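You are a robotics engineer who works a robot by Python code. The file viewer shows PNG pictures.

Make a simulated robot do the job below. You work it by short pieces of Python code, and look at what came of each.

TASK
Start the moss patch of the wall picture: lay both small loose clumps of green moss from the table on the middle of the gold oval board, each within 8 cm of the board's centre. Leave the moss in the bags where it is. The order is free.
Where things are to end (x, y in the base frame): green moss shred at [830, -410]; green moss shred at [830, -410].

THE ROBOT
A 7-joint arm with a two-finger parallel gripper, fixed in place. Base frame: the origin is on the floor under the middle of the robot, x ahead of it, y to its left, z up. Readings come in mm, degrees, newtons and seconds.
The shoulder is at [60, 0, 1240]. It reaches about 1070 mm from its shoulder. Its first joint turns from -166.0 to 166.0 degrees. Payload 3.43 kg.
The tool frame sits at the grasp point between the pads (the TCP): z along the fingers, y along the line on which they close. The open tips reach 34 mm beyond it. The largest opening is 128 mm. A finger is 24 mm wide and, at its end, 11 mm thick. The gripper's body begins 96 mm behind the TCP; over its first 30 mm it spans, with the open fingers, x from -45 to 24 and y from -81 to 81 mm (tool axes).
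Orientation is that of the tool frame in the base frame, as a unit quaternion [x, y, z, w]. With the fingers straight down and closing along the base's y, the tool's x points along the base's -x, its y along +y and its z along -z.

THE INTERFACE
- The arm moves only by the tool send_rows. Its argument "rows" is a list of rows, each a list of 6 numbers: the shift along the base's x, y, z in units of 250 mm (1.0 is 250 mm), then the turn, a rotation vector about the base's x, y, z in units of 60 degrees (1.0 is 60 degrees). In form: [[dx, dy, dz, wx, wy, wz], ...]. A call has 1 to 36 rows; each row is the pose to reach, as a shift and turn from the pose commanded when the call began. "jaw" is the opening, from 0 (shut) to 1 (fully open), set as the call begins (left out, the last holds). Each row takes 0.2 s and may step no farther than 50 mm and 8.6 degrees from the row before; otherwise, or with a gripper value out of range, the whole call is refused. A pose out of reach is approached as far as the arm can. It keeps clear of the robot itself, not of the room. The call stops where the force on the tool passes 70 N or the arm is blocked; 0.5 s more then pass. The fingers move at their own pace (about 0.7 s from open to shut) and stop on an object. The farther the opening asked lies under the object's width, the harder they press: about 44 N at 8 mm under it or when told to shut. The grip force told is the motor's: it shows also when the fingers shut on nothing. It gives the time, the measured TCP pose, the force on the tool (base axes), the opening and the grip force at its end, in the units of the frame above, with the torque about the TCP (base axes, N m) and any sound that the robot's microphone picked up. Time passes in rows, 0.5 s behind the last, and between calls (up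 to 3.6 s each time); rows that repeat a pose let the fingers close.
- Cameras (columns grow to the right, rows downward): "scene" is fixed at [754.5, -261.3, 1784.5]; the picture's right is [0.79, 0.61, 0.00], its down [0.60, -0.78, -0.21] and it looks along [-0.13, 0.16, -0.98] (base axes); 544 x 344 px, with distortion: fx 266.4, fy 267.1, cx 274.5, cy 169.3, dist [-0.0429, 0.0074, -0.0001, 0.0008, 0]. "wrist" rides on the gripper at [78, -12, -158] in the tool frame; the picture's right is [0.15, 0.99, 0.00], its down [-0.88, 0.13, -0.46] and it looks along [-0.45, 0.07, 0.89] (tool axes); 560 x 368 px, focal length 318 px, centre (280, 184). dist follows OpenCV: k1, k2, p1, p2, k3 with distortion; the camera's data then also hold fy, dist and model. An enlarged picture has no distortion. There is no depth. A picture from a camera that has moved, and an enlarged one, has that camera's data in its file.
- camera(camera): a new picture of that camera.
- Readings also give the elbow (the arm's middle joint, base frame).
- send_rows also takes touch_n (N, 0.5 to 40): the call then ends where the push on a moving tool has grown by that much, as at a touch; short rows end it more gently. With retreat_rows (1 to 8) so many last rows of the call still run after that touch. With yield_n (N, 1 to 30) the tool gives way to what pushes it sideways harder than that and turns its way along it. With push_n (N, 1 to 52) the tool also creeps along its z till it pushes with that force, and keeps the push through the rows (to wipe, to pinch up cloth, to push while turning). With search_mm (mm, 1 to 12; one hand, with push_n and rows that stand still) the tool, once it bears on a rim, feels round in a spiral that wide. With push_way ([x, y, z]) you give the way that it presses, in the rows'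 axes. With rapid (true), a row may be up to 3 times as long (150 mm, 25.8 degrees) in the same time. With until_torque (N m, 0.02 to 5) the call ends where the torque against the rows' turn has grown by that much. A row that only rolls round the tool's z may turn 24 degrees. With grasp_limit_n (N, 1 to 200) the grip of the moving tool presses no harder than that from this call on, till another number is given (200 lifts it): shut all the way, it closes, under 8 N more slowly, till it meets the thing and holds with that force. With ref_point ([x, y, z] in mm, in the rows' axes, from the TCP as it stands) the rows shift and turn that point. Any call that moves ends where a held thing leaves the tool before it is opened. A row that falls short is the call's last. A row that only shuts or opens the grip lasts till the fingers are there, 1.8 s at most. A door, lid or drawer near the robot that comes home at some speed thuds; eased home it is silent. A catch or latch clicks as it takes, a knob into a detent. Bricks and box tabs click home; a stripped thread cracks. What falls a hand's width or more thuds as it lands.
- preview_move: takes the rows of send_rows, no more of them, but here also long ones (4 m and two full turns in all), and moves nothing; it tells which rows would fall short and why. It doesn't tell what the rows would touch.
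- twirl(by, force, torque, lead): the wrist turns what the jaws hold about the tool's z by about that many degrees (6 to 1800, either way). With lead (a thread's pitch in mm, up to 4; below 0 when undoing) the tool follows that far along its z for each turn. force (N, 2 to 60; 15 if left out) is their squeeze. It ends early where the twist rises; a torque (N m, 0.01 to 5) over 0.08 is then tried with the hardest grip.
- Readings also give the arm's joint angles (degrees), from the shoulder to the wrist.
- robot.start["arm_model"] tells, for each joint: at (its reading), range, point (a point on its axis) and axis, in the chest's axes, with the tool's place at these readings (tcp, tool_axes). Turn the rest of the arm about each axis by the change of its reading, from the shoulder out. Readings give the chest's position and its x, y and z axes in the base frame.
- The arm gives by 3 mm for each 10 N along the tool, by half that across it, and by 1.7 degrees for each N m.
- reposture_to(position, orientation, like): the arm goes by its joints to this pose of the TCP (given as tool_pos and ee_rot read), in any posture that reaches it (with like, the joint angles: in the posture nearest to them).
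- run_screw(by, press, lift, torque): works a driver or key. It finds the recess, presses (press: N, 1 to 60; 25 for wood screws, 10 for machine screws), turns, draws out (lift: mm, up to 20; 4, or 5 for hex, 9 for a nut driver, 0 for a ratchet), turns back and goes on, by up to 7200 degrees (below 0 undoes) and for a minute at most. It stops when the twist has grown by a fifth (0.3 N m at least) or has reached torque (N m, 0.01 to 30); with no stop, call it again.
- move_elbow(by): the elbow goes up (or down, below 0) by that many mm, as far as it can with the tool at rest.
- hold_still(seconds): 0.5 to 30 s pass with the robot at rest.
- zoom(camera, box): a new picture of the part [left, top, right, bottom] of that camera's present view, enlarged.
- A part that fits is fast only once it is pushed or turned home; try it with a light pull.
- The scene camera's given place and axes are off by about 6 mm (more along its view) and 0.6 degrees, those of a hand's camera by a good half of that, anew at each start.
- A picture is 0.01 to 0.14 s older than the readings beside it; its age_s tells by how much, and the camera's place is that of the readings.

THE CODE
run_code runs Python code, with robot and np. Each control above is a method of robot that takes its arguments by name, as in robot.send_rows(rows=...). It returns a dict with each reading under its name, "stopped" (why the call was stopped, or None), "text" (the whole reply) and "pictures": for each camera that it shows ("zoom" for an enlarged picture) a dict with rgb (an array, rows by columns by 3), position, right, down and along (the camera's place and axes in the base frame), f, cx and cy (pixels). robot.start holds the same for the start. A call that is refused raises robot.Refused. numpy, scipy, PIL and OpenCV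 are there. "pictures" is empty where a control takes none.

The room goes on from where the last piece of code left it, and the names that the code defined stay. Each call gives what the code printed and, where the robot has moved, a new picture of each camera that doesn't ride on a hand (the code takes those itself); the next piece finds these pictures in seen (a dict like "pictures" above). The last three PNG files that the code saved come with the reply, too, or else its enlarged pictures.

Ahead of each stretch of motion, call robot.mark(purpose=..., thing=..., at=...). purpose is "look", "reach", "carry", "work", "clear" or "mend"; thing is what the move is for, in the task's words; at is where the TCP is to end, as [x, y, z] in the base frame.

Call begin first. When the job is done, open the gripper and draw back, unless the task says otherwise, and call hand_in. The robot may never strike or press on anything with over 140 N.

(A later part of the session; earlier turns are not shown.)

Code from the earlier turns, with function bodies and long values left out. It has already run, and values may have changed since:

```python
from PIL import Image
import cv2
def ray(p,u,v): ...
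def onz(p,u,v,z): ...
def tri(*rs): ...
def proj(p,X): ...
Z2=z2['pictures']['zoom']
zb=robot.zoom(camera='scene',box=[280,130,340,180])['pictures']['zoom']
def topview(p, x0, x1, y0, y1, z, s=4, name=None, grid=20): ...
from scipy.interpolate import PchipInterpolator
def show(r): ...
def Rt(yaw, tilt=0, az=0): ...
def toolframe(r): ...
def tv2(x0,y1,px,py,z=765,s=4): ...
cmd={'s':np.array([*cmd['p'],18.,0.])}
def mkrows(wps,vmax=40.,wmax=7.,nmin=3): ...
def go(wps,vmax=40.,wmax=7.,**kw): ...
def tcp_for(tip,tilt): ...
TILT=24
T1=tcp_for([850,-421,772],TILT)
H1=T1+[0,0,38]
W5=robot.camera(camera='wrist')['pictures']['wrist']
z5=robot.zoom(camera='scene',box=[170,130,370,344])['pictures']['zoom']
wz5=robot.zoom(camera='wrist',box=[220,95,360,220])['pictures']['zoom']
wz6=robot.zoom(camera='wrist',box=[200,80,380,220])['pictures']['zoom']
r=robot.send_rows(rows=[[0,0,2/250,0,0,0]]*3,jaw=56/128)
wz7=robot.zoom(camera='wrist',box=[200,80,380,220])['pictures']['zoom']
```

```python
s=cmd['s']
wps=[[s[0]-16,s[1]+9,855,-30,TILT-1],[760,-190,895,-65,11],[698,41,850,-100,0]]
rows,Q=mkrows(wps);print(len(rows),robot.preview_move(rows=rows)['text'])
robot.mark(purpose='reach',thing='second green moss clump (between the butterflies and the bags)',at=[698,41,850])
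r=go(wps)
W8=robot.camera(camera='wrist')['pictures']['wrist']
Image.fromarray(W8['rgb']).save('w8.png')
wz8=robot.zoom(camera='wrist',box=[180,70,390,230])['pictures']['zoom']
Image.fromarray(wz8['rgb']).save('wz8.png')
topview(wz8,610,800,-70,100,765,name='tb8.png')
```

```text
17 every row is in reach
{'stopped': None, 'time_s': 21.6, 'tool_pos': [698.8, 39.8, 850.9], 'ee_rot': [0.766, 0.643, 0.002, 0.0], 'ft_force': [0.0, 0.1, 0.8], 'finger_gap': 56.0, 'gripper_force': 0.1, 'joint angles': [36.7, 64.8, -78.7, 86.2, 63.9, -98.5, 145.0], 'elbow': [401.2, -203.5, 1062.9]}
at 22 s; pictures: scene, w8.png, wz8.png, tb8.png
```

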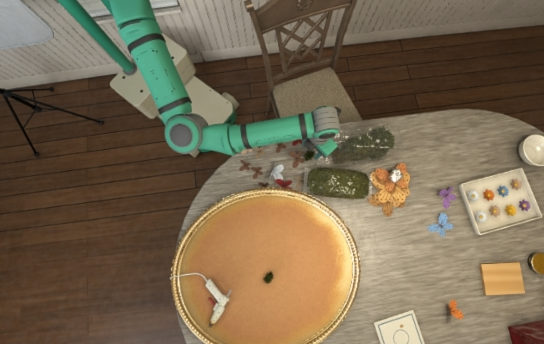

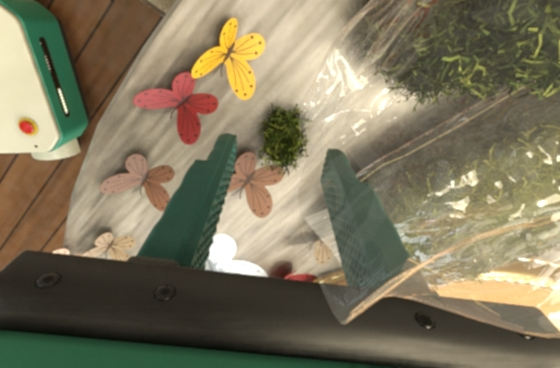

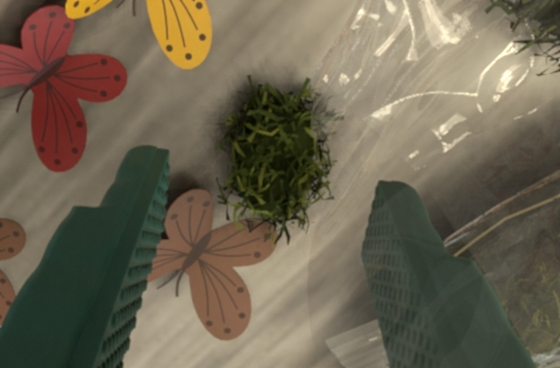

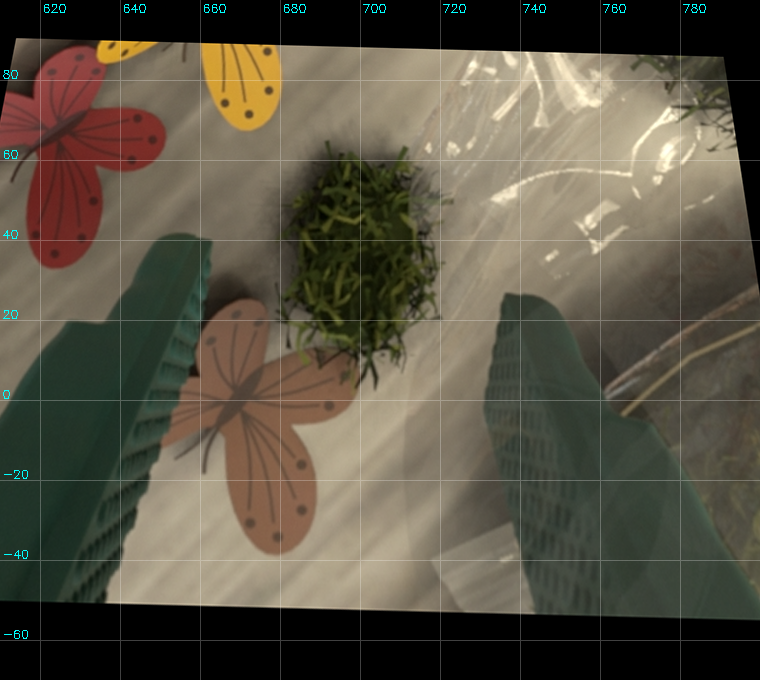

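```python
z9=robot.zoom(camera='scene',box=[290,100,410,205])['pictures']['zoom']
Image.fromarray(cv2.resize(z9['rgb'],None,fx=2,fy=2,interpolation=cv2.INTER_CUBIC)).save('z9.png')
wz9=robot.zoom(camera='wrist',box=[280,120,560,368])['pictures']['zoom']
Image.fromarray(cv2.resize(wz9['rgb'],None,fx=1.8,fy=1.8,interpolation=cv2.INTER_CUBIC)).save('wz9.png')
a=topview(Z2,600,1050,-120,260,775,s=1.6,grid=50)
b=topview(z9,600,1050,-120,260,775,s=1.6,grid=50)
Image.fromarray(np.hstack([a,b])).save('cmp.png')
```

```text
at 22 s; pictures: z9.png, wz9.png, cmp.png
```

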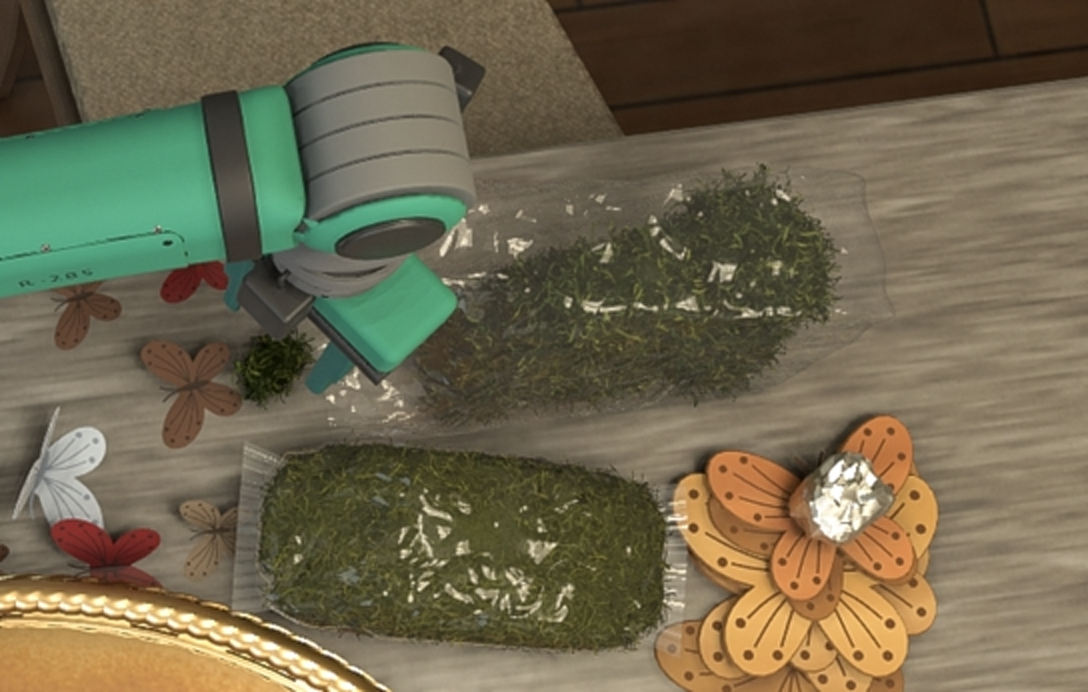

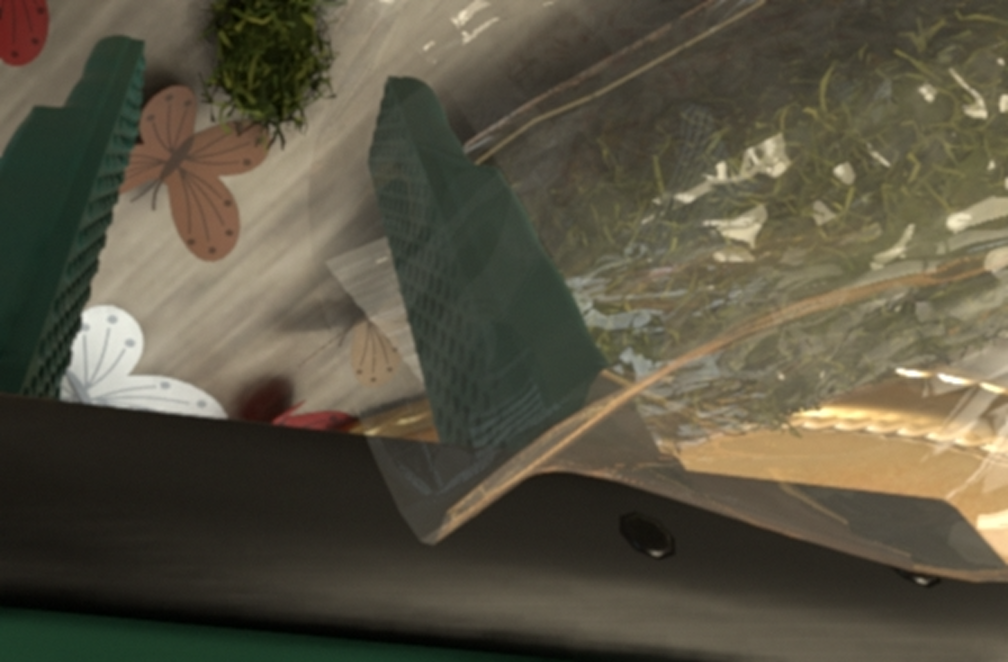

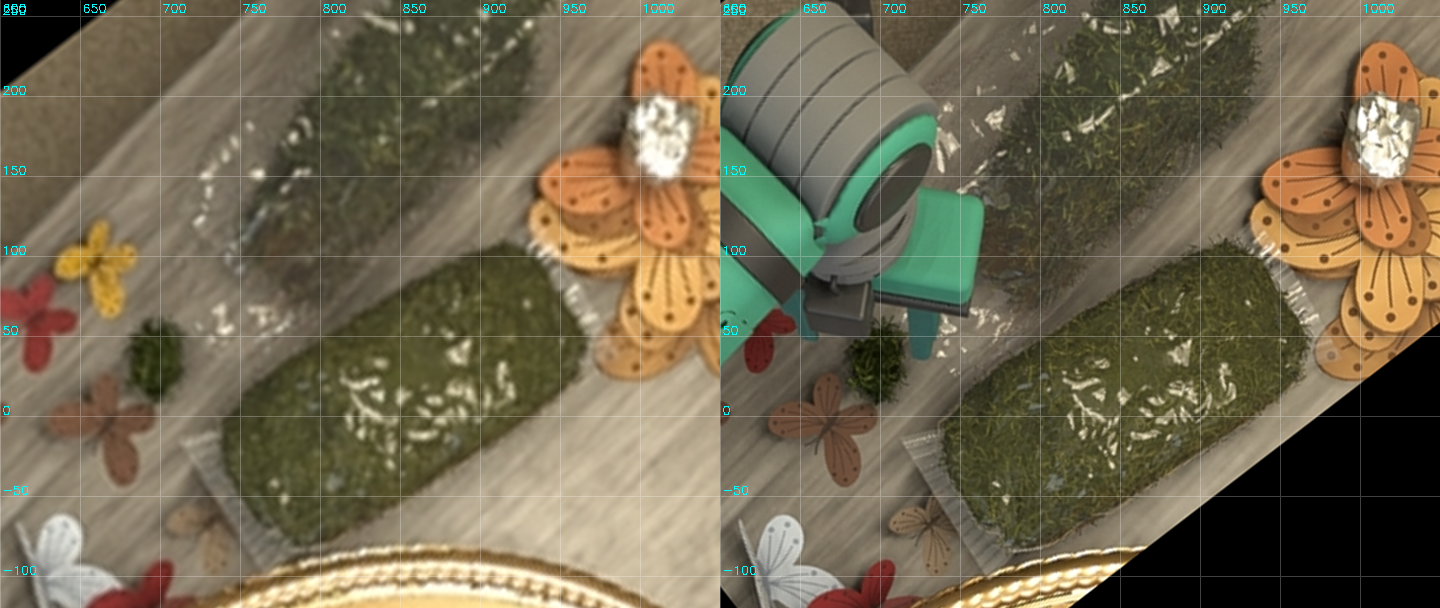

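```python
zb2=robot.zoom(camera='scene',box=[280,130,340,180])['pictures']['zoom']
Z2b=robot.zoom(camera='scene',box=[150,110,420,344])['pictures']['zoom']
S=2
im=cv2.resize(zb['rgb'],None,fx=S,fy=S,interpolation=cv2.INTER_CUBIC)
im=np.clip((im.astype(float)-40)*2.0,0,255).astype('u1')
for (u,v),c in (((345,322),(255,0,0)),((320,282),(0,255,255))):
    o,d=ray(W8,u,v)
    for z in range(860,1000,20):
        X=o+d*(z-o[2])/d[2];a,b=proj(zb,X)
        cv2.circle(im,(int(a*S),int(b*S)),3,c,-1);cv2.putText(im,str(z),(int(a*S)+4,int(b*S)),0,.4,c,1)
        print((u,v),X.round())
Image.fromarray(im).save('epi.png')
a=Z2['rgb'][0:160,290:480];b=Z2b['rgb'][0:160,290:480]
Image.fromarray(cv2.resize(np.hstack([a,b]),None,fx=3.5,fy=3.5,interpolation=cv2.INTER_CUBIC)).save('cmp.png')
Image.fromarray(np.hstack([zb['rgb'],zb2['rgb']])).save('cmp2.png')
print(W8['position'])
```

```text
(345, 322) [739. -61. 860.]
(345, 322) [734. -37. 880.]
(345, 322) [728. -13. 900.]
(345, 322) [723.  11. 920.]
(345, 322) [718.  36. 940.]
(345, 322) [713.  60. 960.]
(345, 322) [708.  84. 980.]
(320, 282) [721. -25. 860.]
(320, 282) [718.  -6. 880.]
(320, 282) [715.  14. 900.]
(320, 282) [712.  33. 920.]
(320, 282) [710.  52. 940.]
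(320, 282) [707.  72. 960.]
(320, 282) [704.  91. 980.]
[ 700.1  119.1 1008.8]
at 22 s; pictures: epi.png, cmp.png, cmp2.png
```

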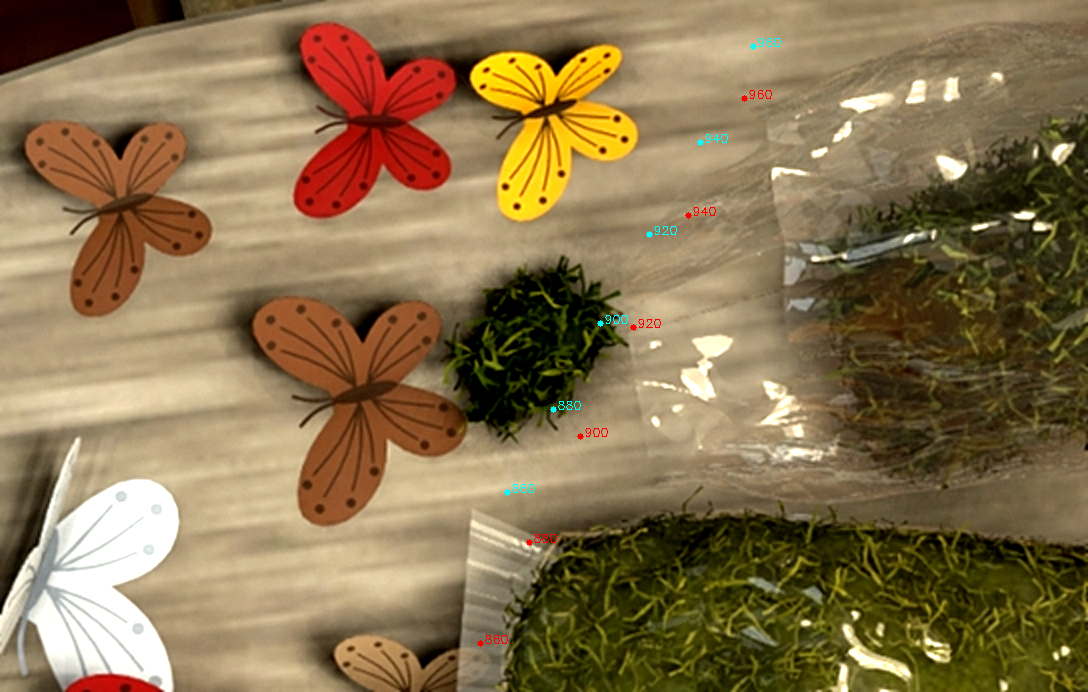

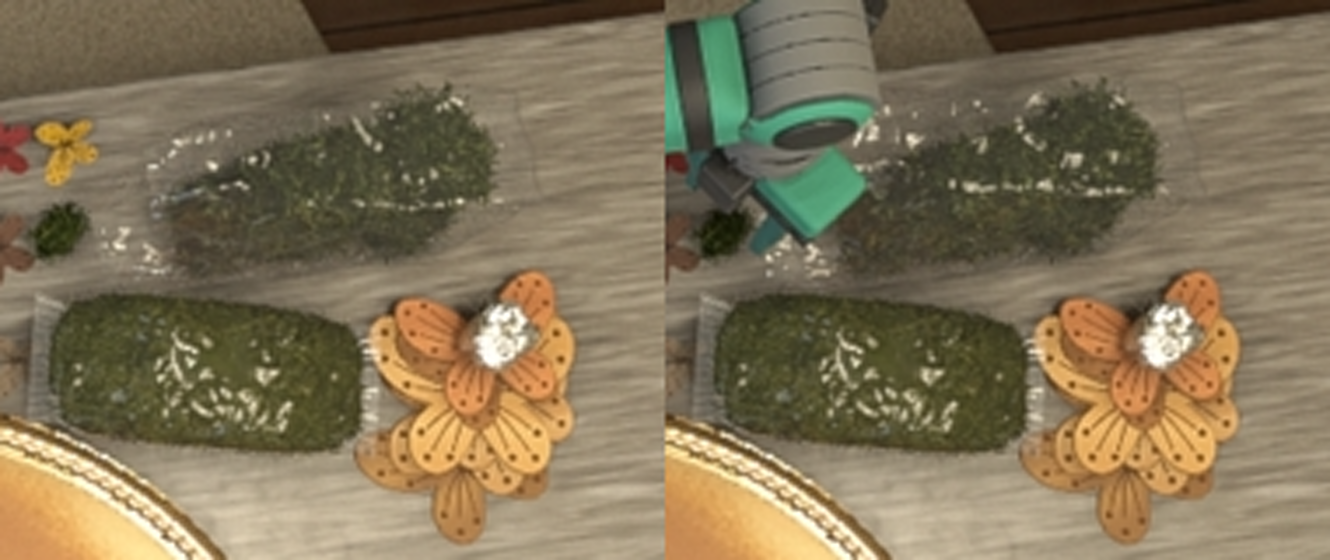

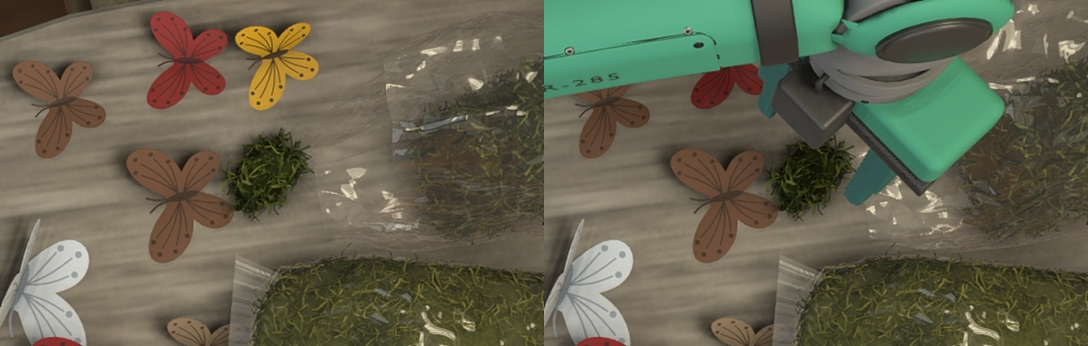

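```python
def shift(A,B,u,v,h=10,m=8):
    g=lambda x:cv2.resize(cv2.cvtColor(x,cv2.COLOR_RGB2GRAY),None,fx=4,fy=4,interpolation=cv2.INTER_CUBIC)
    a=g(A[v-h:v+h,u-h:u+h]);b=g(B[v-h-m:v+h+m,u-h-m:u+h+m])
    c=cv2.matchTemplate(b,a,cv2.TM_CCOEFF_NORMED);_,mx,_,l=cv2.minMaxLoc(c)
    return (l[0]/4-m,l[1]/4-m,round(mx,2))
print('Z2 f',Z2['f'])
for n,(u,v) in dict(top_right=(415,35),mid=(385,50),low_right=(405,65),low_mid=(370,68),flatbag=(350,105)).items():
    print(n,shift(Z2['rgb'],Z2b['rgb'],u,v))
print('base corners',onz(zb,312,130,762).round(),onz(zb,327,235,762).round())
print('top corners',onz(zb,384,60,958).round(),onz(zb,395,170,958).round())
def Ry(yaw,t): return Rt(yaw,t,yaw)
def tcp(tip,yaw,t): return np.array(tip,float)-34*Ry(yaw,t).apply([0,0,1])
R0=Ry(-100,0)
for yaw,t in ((-110,-24),(-115,-24),(-120,-24),(-115,-20)):
    G=tcp([699,38,767],yaw,t);H=G-45*Ry(yaw,t).apply([0,0,1])
    rows=[[*((X-cmd['s'][:3])/250).tolist(),*((Ry(yaw,t)*R0.inv()).as_rotvec(degrees=True)/60).tolist()] for X in (H,G)]
    pv=robot.preview_move(rows=rows);print(yaw,t,G.round(),H.round(),pv['text'],[k for k in pv])
print(r['text'])
```

```text
Z2 f 384.9
top_right (2.5, -1.5, 0.73)
mid (-1.5, -4.25, 0.44)
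low_right (5.75, -4.25, 0.59)
low_mid (0.0, 0.0, 0.76)
flatbag (0.0, 0.0, 1.0)
base corners [703.  76. 762.] [747.  31. 762.]
top corners [720.  60. 958.] [755.  19. 958.]
-110 -24 [694.  25. 798.] [688.   8. 839.] every row is in reach ['stopped', 'text', 'every row is in reach', 'pictures']
-115 -24 [693.  25. 798.] [685.   9. 839.] every row is in reach ['stopped', 'text', 'every row is in reach', 'pictures']
-120 -24 [692.  26. 798.] [683.  10. 839.] every row is in reach ['stopped', 'text', 'every row is in reach', 'pictures']
-115 -20 [694.  27. 799.] [688.  14. 841.] every row is in reach ['stopped', 'text', 'every row is in reach', 'pictures']
time_s: 21.6
tool_pos: [698.8, 39.8, 850.9]
ee_rot: [0.766, 0.643, 0.002, 0.0]
ft_force: [0.0, 0.1, 0.8]
wrist_torque: [0.0, 0.05, 0.0]
finger_gap: 56.0
gripper_force: 0.1
joint angles: [36.7, 64.8, -78.7, 86.2, 63.9, -98.5, 145.0]
elbow: [401.2, -203.5, 1062.9]
joints allow a turn about the tool's z of: [40.0, -320.0]
chest position: [60.4, 0.8, 1240.0]
chest axes: [[1.0, 0.0, 0.0], [0.0, 1.0, 0.0001], [0.0, -0.0001, 1.0]]
at 22 s; pictures: scene
```

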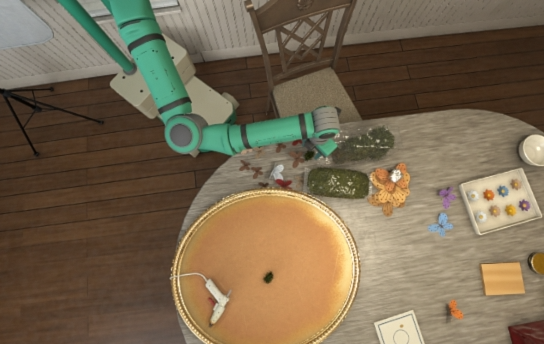

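```python
def mkrows(wps,vmax=40.,wmax=7.,nmin=3):
    P=np.array([cmd['s']]+[list(x) for x in wps],float)
    D=np.diff(P,axis=0)
    d=np.maximum(np.linalg.norm(D[:,:3],axis=1)/vmax,np.linalg.norm(D[:,3:],axis=1)/wmax)
    s=np.r_[0,np.cumsum(d)]
    f=PchipInterpolator(s,P) if len(P)>2 else (lambda t:P[0]+np.outer(t/s[-1],P[1]-P[0]))
    n=max(nmin,int(np.ceil(s[-1])))
    while True:
        t=np.arange(n+1)/n
        a=min(0.3,2.5/n)
        e=np.where(t<a,t*t/(2*a),np.where(t>1-a,1-a-(1-t)**2/(2*a),t-a/2))/(1-a)
        Q=f(e*s[-1]);D=np.diff(Q,axis=0)
        Rs=[Ry(q[3],q[4]) for q in Q]
        ang=max(np.degrees((b*a_.inv()).magnitude()) for a_,b in zip(Rs,Rs[1:]))
        if np.linalg.norm(D[:,:3],axis=1).max()<=min(49,vmax*1.15) and ang<=min(8.3,wmax*1.15):break
        n+=1
    rows=[[*((q[:3]-P[0,:3])/250).tolist(),*((r_*Rs[0].inv()).as_rotvec(degrees=True)/60).tolist()] for q,r_ in zip(Q[1:],Rs[1:])]
    return rows,Q[1:]
Y2,T2=-113,-24
ax2=Ry(Y2,T2).apply([0,0,1])
G=tcp([699,39,767],Y2,T2);H=G-45*ax2
robot.mark(purpose='mend',thing='lean the hand clear of the standing moss bag, on the way to the second green moss clump',at=H.round().tolist())
r=go([[*H,Y2,T2]],vmax=15,wmax=4.5)
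W10=robot.camera(camera='wrist')['pictures']['wrist']
Image.fromarray(cv2.resize(W10['rgb'],None,fx=1.6,fy=1.6,interpolation=cv2.INTER_CUBIC)).save('w10.png')
wz10=robot.zoom(camera='wrist',box=[180,70,390,230])['pictures']['zoom']
topview(wz10,610,800,-70,100,765,name='tb10.png')
Z2c=robot.zoom(camera='scene',box=[150,110,420,344])['pictures']['zoom']
for n,(u,v) in dict(top_right=(415,35),mid=(385,50),low_right=(405,65),low_mid=(370,68),flatbag=(350,105)).items():
    print(n,shift(Z2['rgb'],Z2c['rgb'],u,v))
a=Z2['rgb'][0:160,290:480];b=Z2c['rgb'][0:160,290:480]
Image.fromarray(cv2.resize(np.hstack([a,b]),None,fx=3.5,fy=3.5,interpolation=cv2.INTER_CUBIC)).save('cmp.png')
```

```text
{'stopped': None, 'time_s': 24.0, 'tool_pos': [688.7, 9.6, 841.0], 'ee_rot': [0.815, 0.54, 0.172, -0.116], 'ft_force': [-0.8, -0.2, 0.7], 'finger_gap': 56.0, 'gripper_force': 0.1, 'joint angles': [51.5, 52.5, -72.5, 94.0, 66.1, -86.7, 145.5], 'elbow': [310.6, -252.2, 985.3]}
top_right (-0.25, -0.5, 0.75)
mid (-1.25, -3.25, 0.51)
low_right (0.25, -3.25, 0.58)
low_mid (0.0, 0.0, 0.73)
flatbag (0.0, 0.0, 1.0)
at 24 s; pictures: scene, w10.png, tb10.png, cmp.png
```

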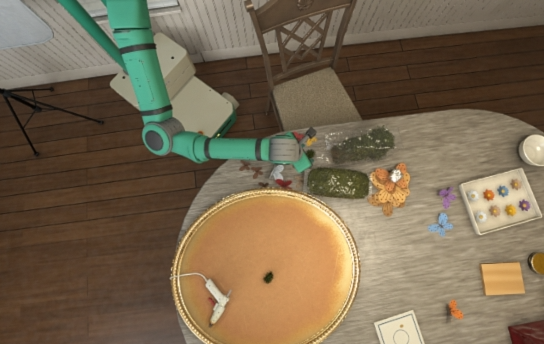

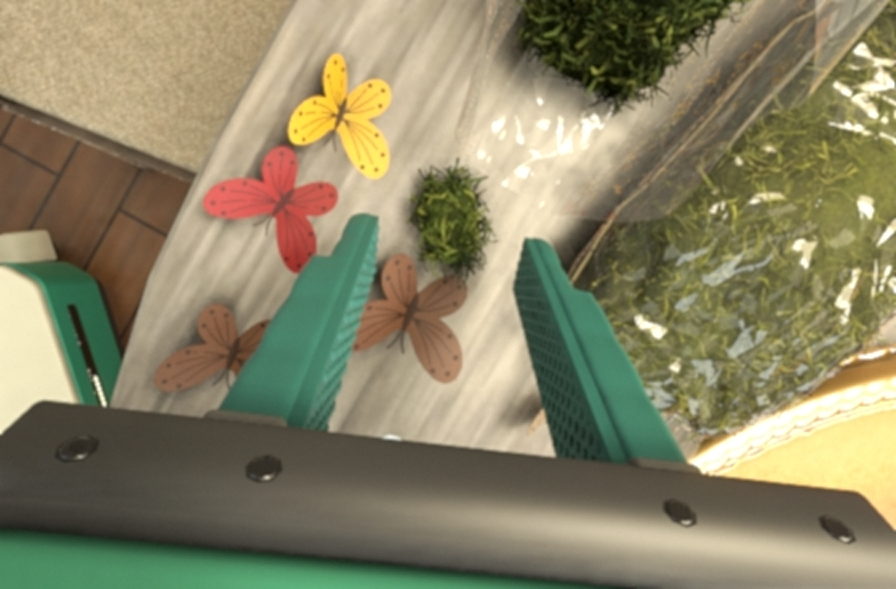

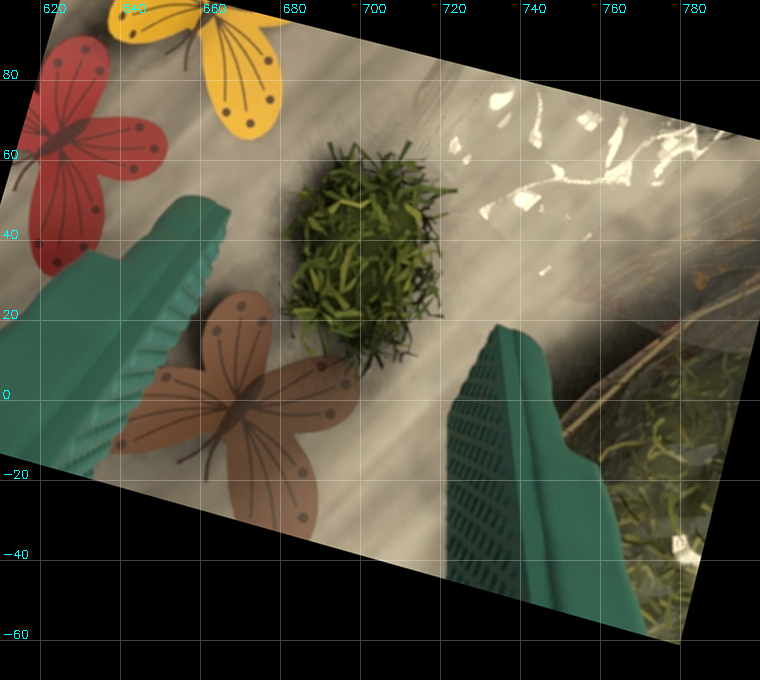

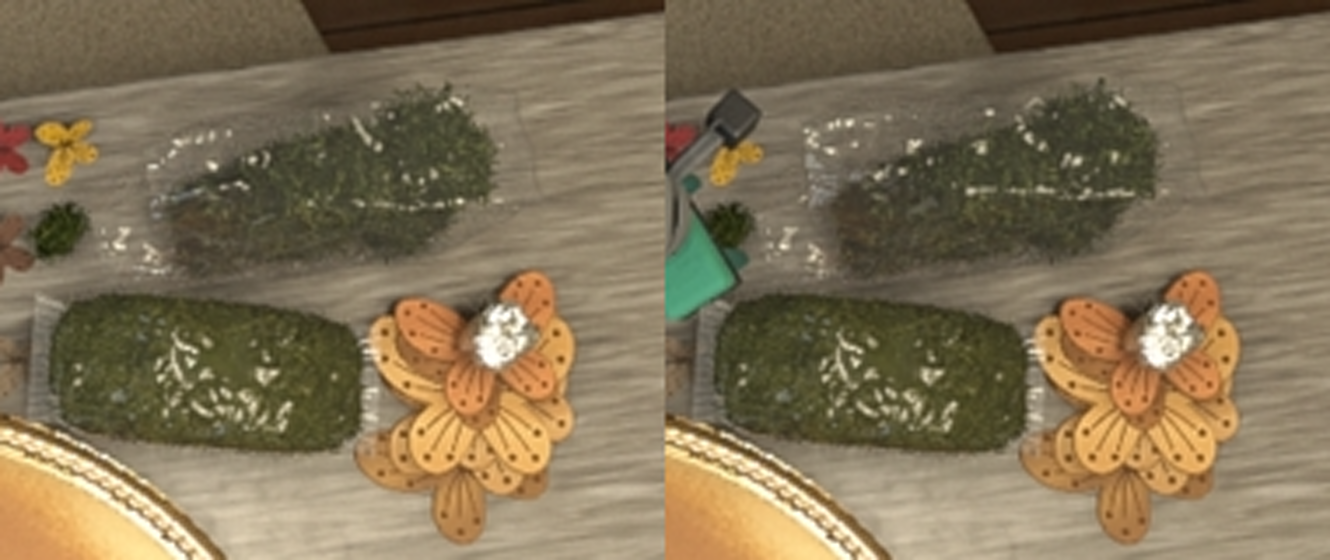

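```python
G=tcp([702,37.5,767],Y2,T2)
robot.mark(purpose='reach',thing='second green moss clump',at=G.round().tolist())
r=go([[*(G+[-2,-4,16]),Y2,T2],[*G,Y2,T2]],vmax=5,jaw=48/128,touch_n=3)
wz11=robot.zoom(camera='wrist',box=[180,80,390,240])['pictures']['zoom']
Image.fromarray(cv2.resize(wz11['rgb'],None,fx=1.6,fy=1.6,interpolation=cv2.INTER_CUBIC)).save('wz11.png')
W11=robot.camera(camera='wrist')['pictures']['wrist']
Image.fromarray(W11['rgb']).save('w11.png')
```

```text
{'stopped': None, 'time_s': 27.0, 'tool_pos': [699.2, 23.9, 798.2], 'ee_rot': [0.816, 0.54, 0.173, -0.114], 'ft_force': [-0.2, -0.2, -0.7], 'finger_gap': 50.1, 'gripper_force': 0.0, 'joint angles': [49.4, 50.7, -74.1, 89.8, 63.8, -82.8, 143.7], 'elbow': [312.6, -235.1, 973.1]}
at 27 s; pictures: scene, wz11.png, w11.png
```

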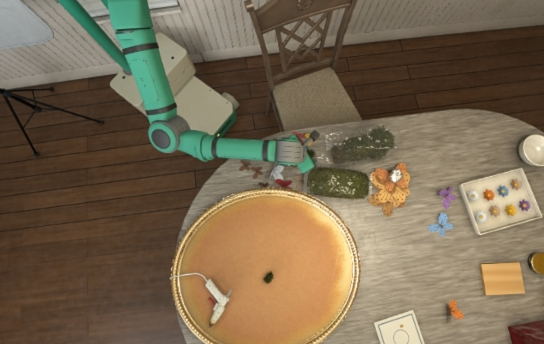

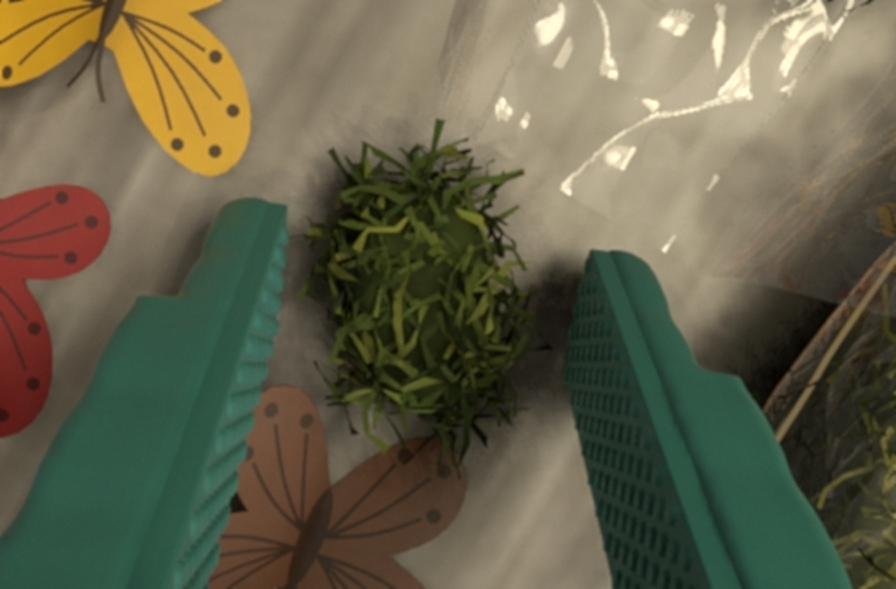

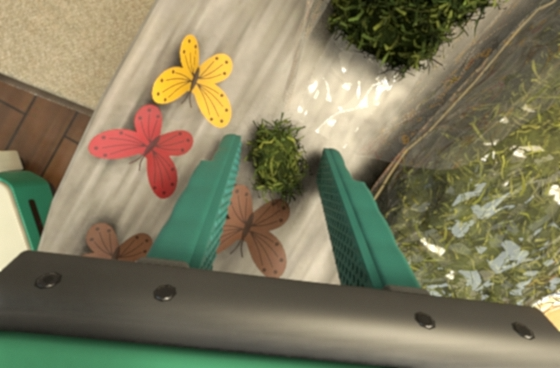

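```python
r=robot.send_rows(rows=[[0,0,0,0,0,0]]*4,jaw=0,grasp_limit_n=16);show(r)
wz12=robot.zoom(camera='wrist',box=[180,80,390,240])['pictures']['zoom']
Image.fromarray(cv2.resize(wz12['rgb'],None,fx=1.6,fy=1.6,interpolation=cv2.INTER_CUBIC)).save('wz12.png')
zc=robot.zoom(camera='scene',box=[235,250,305,305])['pictures']['zoom']
topview(zc,760,920,-490,-340,778,name='tc.png')
```

```text
{'stopped': None, 'time_s': 30.7, 'tool_pos': [699.3, 24.0, 797.9], 'ee_rot': [0.815, 0.541, 0.173, -0.116], 'ft_force': [-0.3, 0.1, 0.1], 'finger_gap': 1.4, 'gripper_force': 16.8, 'joint angles': [49.4, 50.6, -74.1, 89.8, 63.7, -82.8, 143.6], 'elbow': [312.6, -235.1, 973.1]}
at 31 s; pictures: scene, wz12.png, tc.png
```

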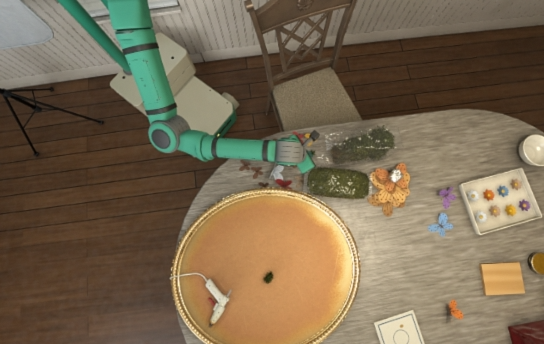

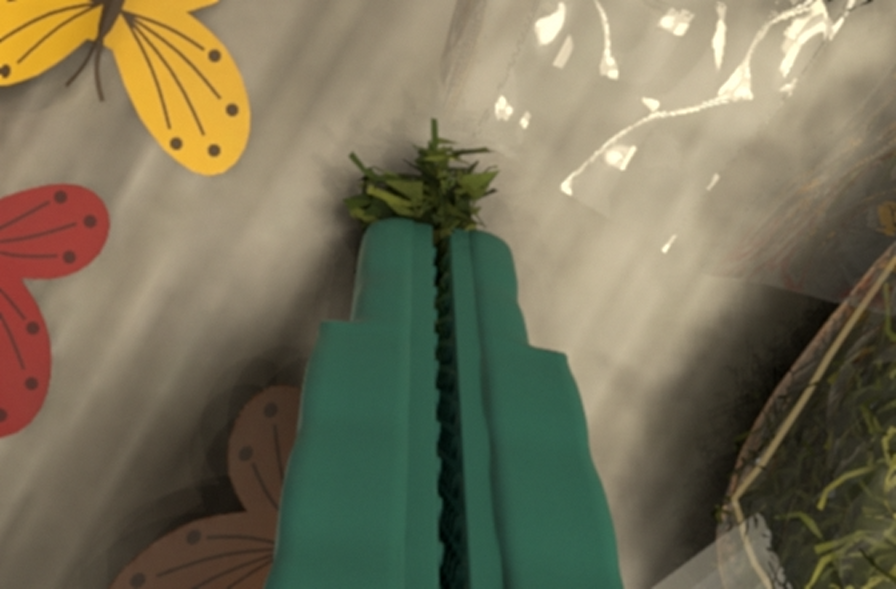

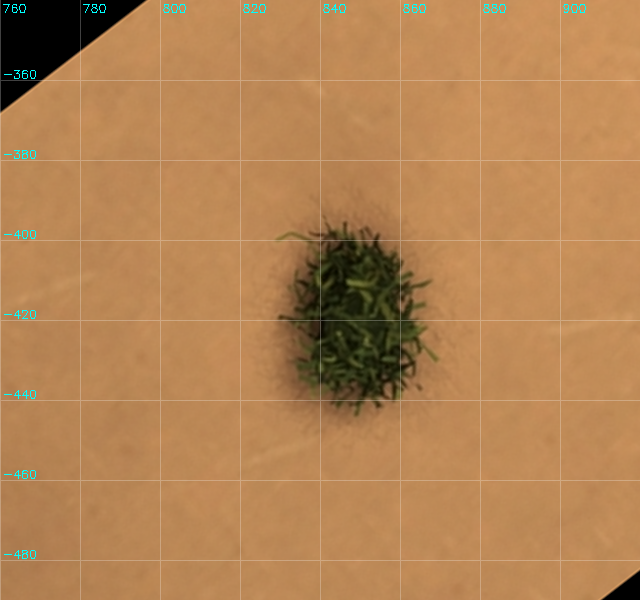

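```python
T3=17;Y3=-28
P2=tcp([807,-398,779],Y3,T3)
s=cmd['s']
wps=[[s[0]-9,s[1]-22,s[2]+62,Y2,T2],[712,-95,895,-98,-17],[770,-300,885,-52,6],[*(P2+[0,0,26]),Y3,T3]]
rows,Q=mkrows(wps+[[*P2,Y3,T3]]);pv=robot.preview_move(rows=rows);print(len(rows),pv['text'])
if pv['text'].startswith('every'):
    robot.mark(purpose='carry',thing='second green moss clump to the middle of the gold oval board',at=P2.round().tolist())
    r=go(wps)
    W13=robot.camera(camera='wrist')['pictures']['wrist']
    Image.fromarray(W13['rgb']).save('w13.png')
    z13=robot.zoom(camera='scene',box=[210,110,410,210])['pictures']['zoom']
    Image.fromarray(cv2.resize(z13['rgb'],None,fx=1.8,fy=1.8,interpolation=cv2.INTER_CUBIC)).save('z13.png')
```

```text
21 every row is in reach
{'stopped': None, 'time_s': 34.8, 'tool_pos': [798.8, -394.4, 838.8], 'ee_rot': [0.238, 0.96, -0.037, 0.144], 'ft_force': [0.6, 0.0, 0.5], 'finger_gap': 1.4, 'gripper_force': 16.7, 'joint angles': [51.2, 73.3, -81.3, 48.7, 64.2, -69.9, 26.4], 'elbow': [353.1, -303.5, 1123.2]}
at 35 s; pictures: scene, w13.png, z13.png
```

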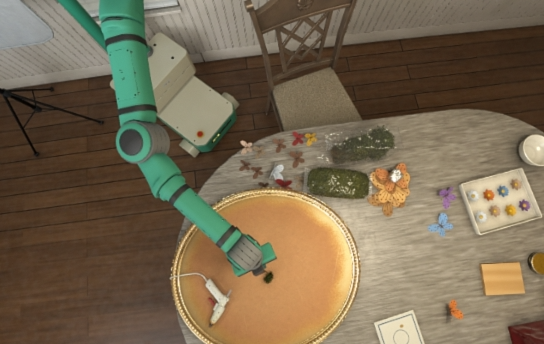

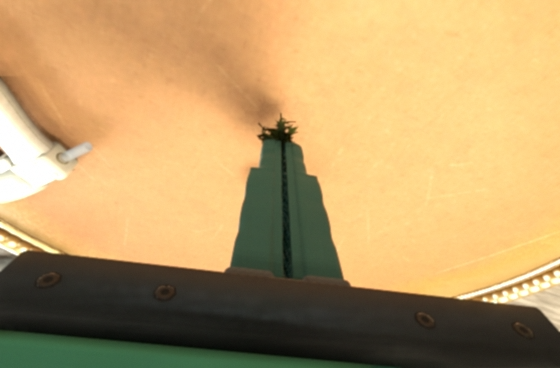

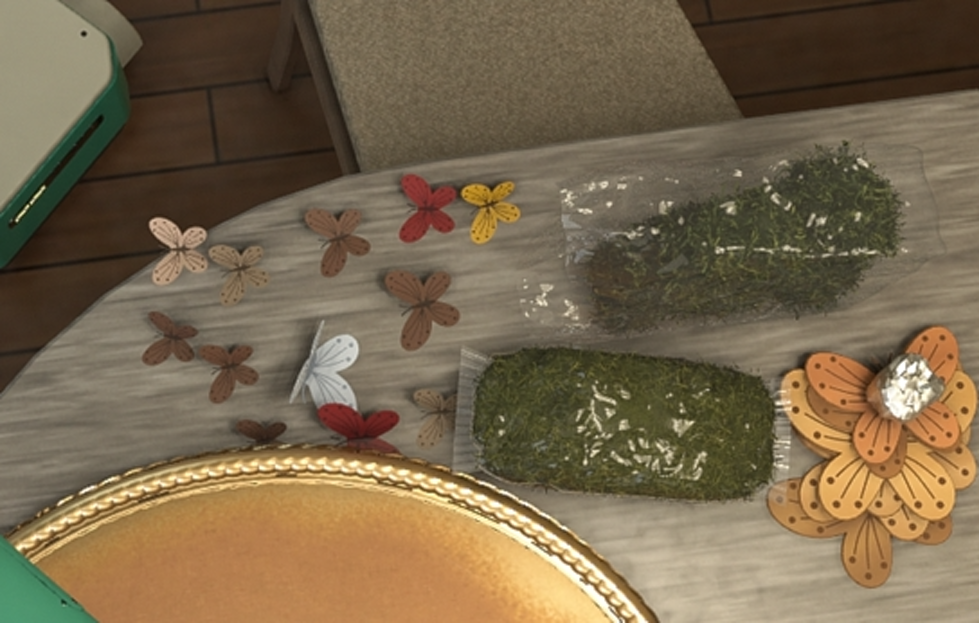

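```python
r=go([[*P2,Y3,T3]],vmax=5,touch_n=3)
robot.mark(purpose='clear',thing='second green moss clump',at=P2.round().tolist())
r=robot.send_rows(rows=[[0,0,0,0,0,0]]*2,jaw=64/128);show(r)
wz14=robot.zoom(camera='wrist',box=[170,80,400,280])['pictures']['zoom']
Image.fromarray(wz14['rgb']).save('wz14.png')
```

```text
{'stopped': None, 'time_s': 36.5, 'tool_pos': [798.8, -393.6, 812.9], 'ee_rot': [0.238, 0.96, -0.037, 0.145], 'ft_force': [0.1, -0.7, 0.4], 'finger_gap': 1.4, 'gripper_force': 17.0, 'joint angles': [50.1, 71.6, -81.2, 46.3, 63.3, -68.0, 25.6], 'elbow': [356.7, -290.9, 1110.3]}
{'stopped': None, 'time_s': 37.5, 'tool_pos': [798.8, -393.6, 812.6], 'ee_rot': [0.238, 0.96, -0.037, 0.145], 'ft_force': [0.3, -0.4, 0.3], 'finger_gap': 63.6, 'gripper_force': 0.0, 'joint angles': [50.1, 71.6, -81.1, 46.2, 63.2, -67.9, 25.5], 'elbow': [356.7, -290.9, 1110.3]}
at 37 s; pictures: scene, wz14.png
```

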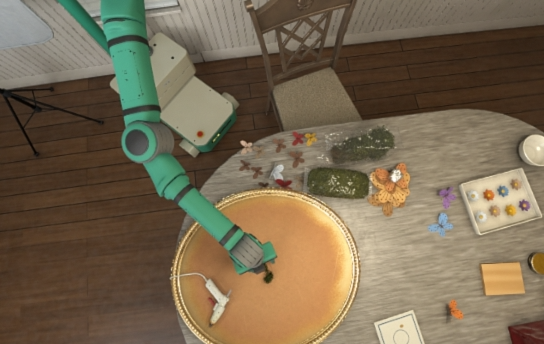

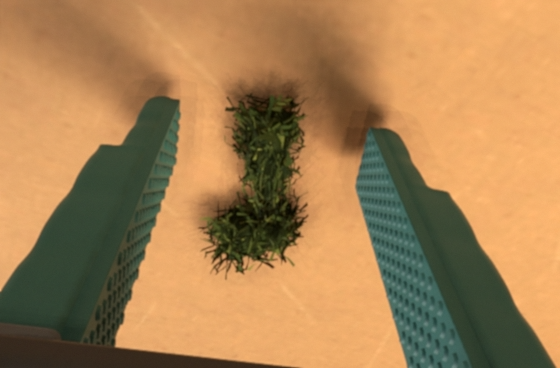

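```python
s=cmd['s']
robot.mark(purpose='clear',thing='green moss clumps on the board',at=[690,-345,950])
r=go([[s[0]-14,s[1]+7,s[2]+55,Y3,T3],[690,-345,950,Y3,8]],vmax=35,jaw=1.0)
zc=robot.zoom(camera='scene',box=[235,250,305,305])['pictures']['zoom']
topview(zc,750,920,-490,-330,778,name='tc.png')
Z2d=robot.zoom(camera='scene',box=[150,110,420,344])['pictures']['zoom']
Image.fromarray(cv2.resize(np.hstack([Z2['rgb'],Z2d['rgb']]),None,fx=1.4,fy=1.4,interpolation=cv2.INTER_CUBIC)).save('cmp.png')
W15=robot.camera(camera='wrist')['pictures']['wrist']
Image.fromarray(W15['rgb']).save('w15.png')
```

```text
{'stopped': None, 'time_s': 39.4, 'tool_pos': [690.5, -345.3, 950.3], 'ee_rot': [0.242, 0.968, -0.018, 0.07], 'ft_force': [-0.3, 0.8, -0.1], 'finger_gap': 127.7, 'gripper_force': 0.0, 'joint angles': [65.2, 78.6, -80.4, 79.4, 71.4, -90.8, 40.1], 'elbow': [273.1, -370.3, 1162.1]}
at 39 s; pictures: scene, tc.png, cmp.png, w15.png
```

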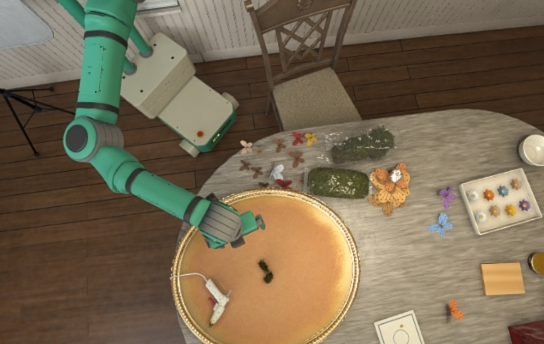

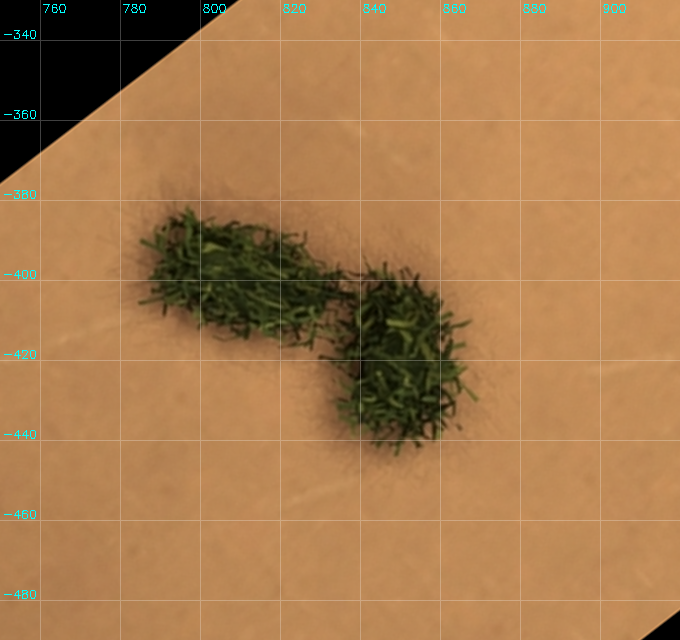

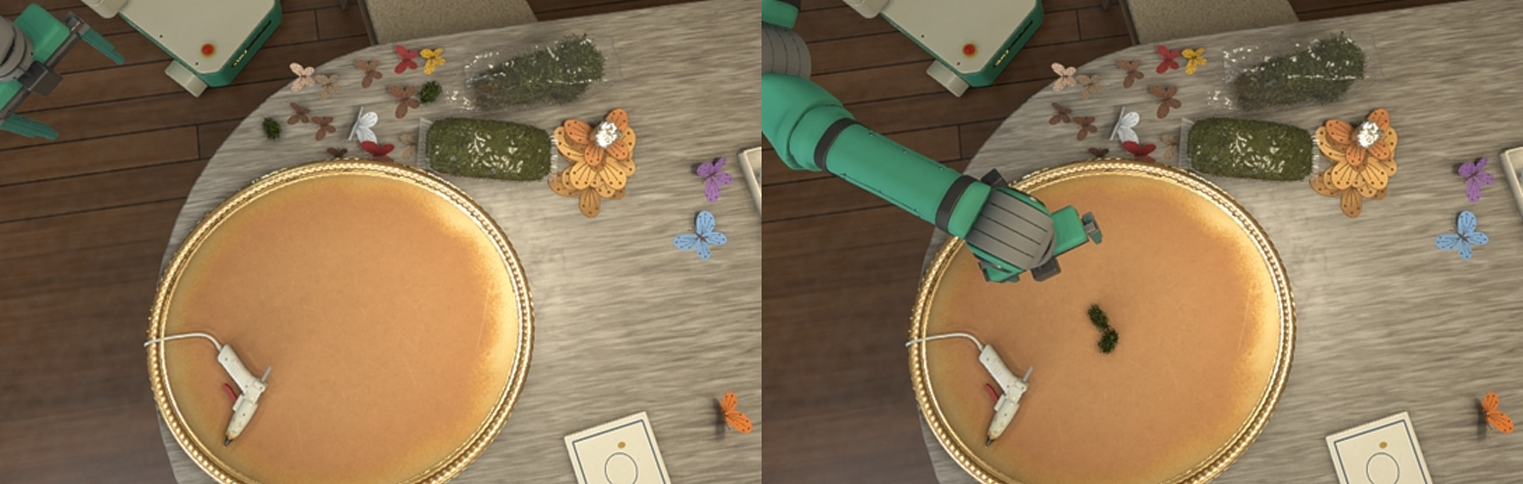

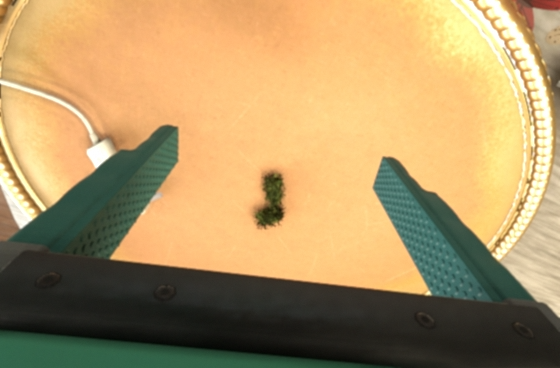

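Request:
hand_in()

```text
Handed in.
```

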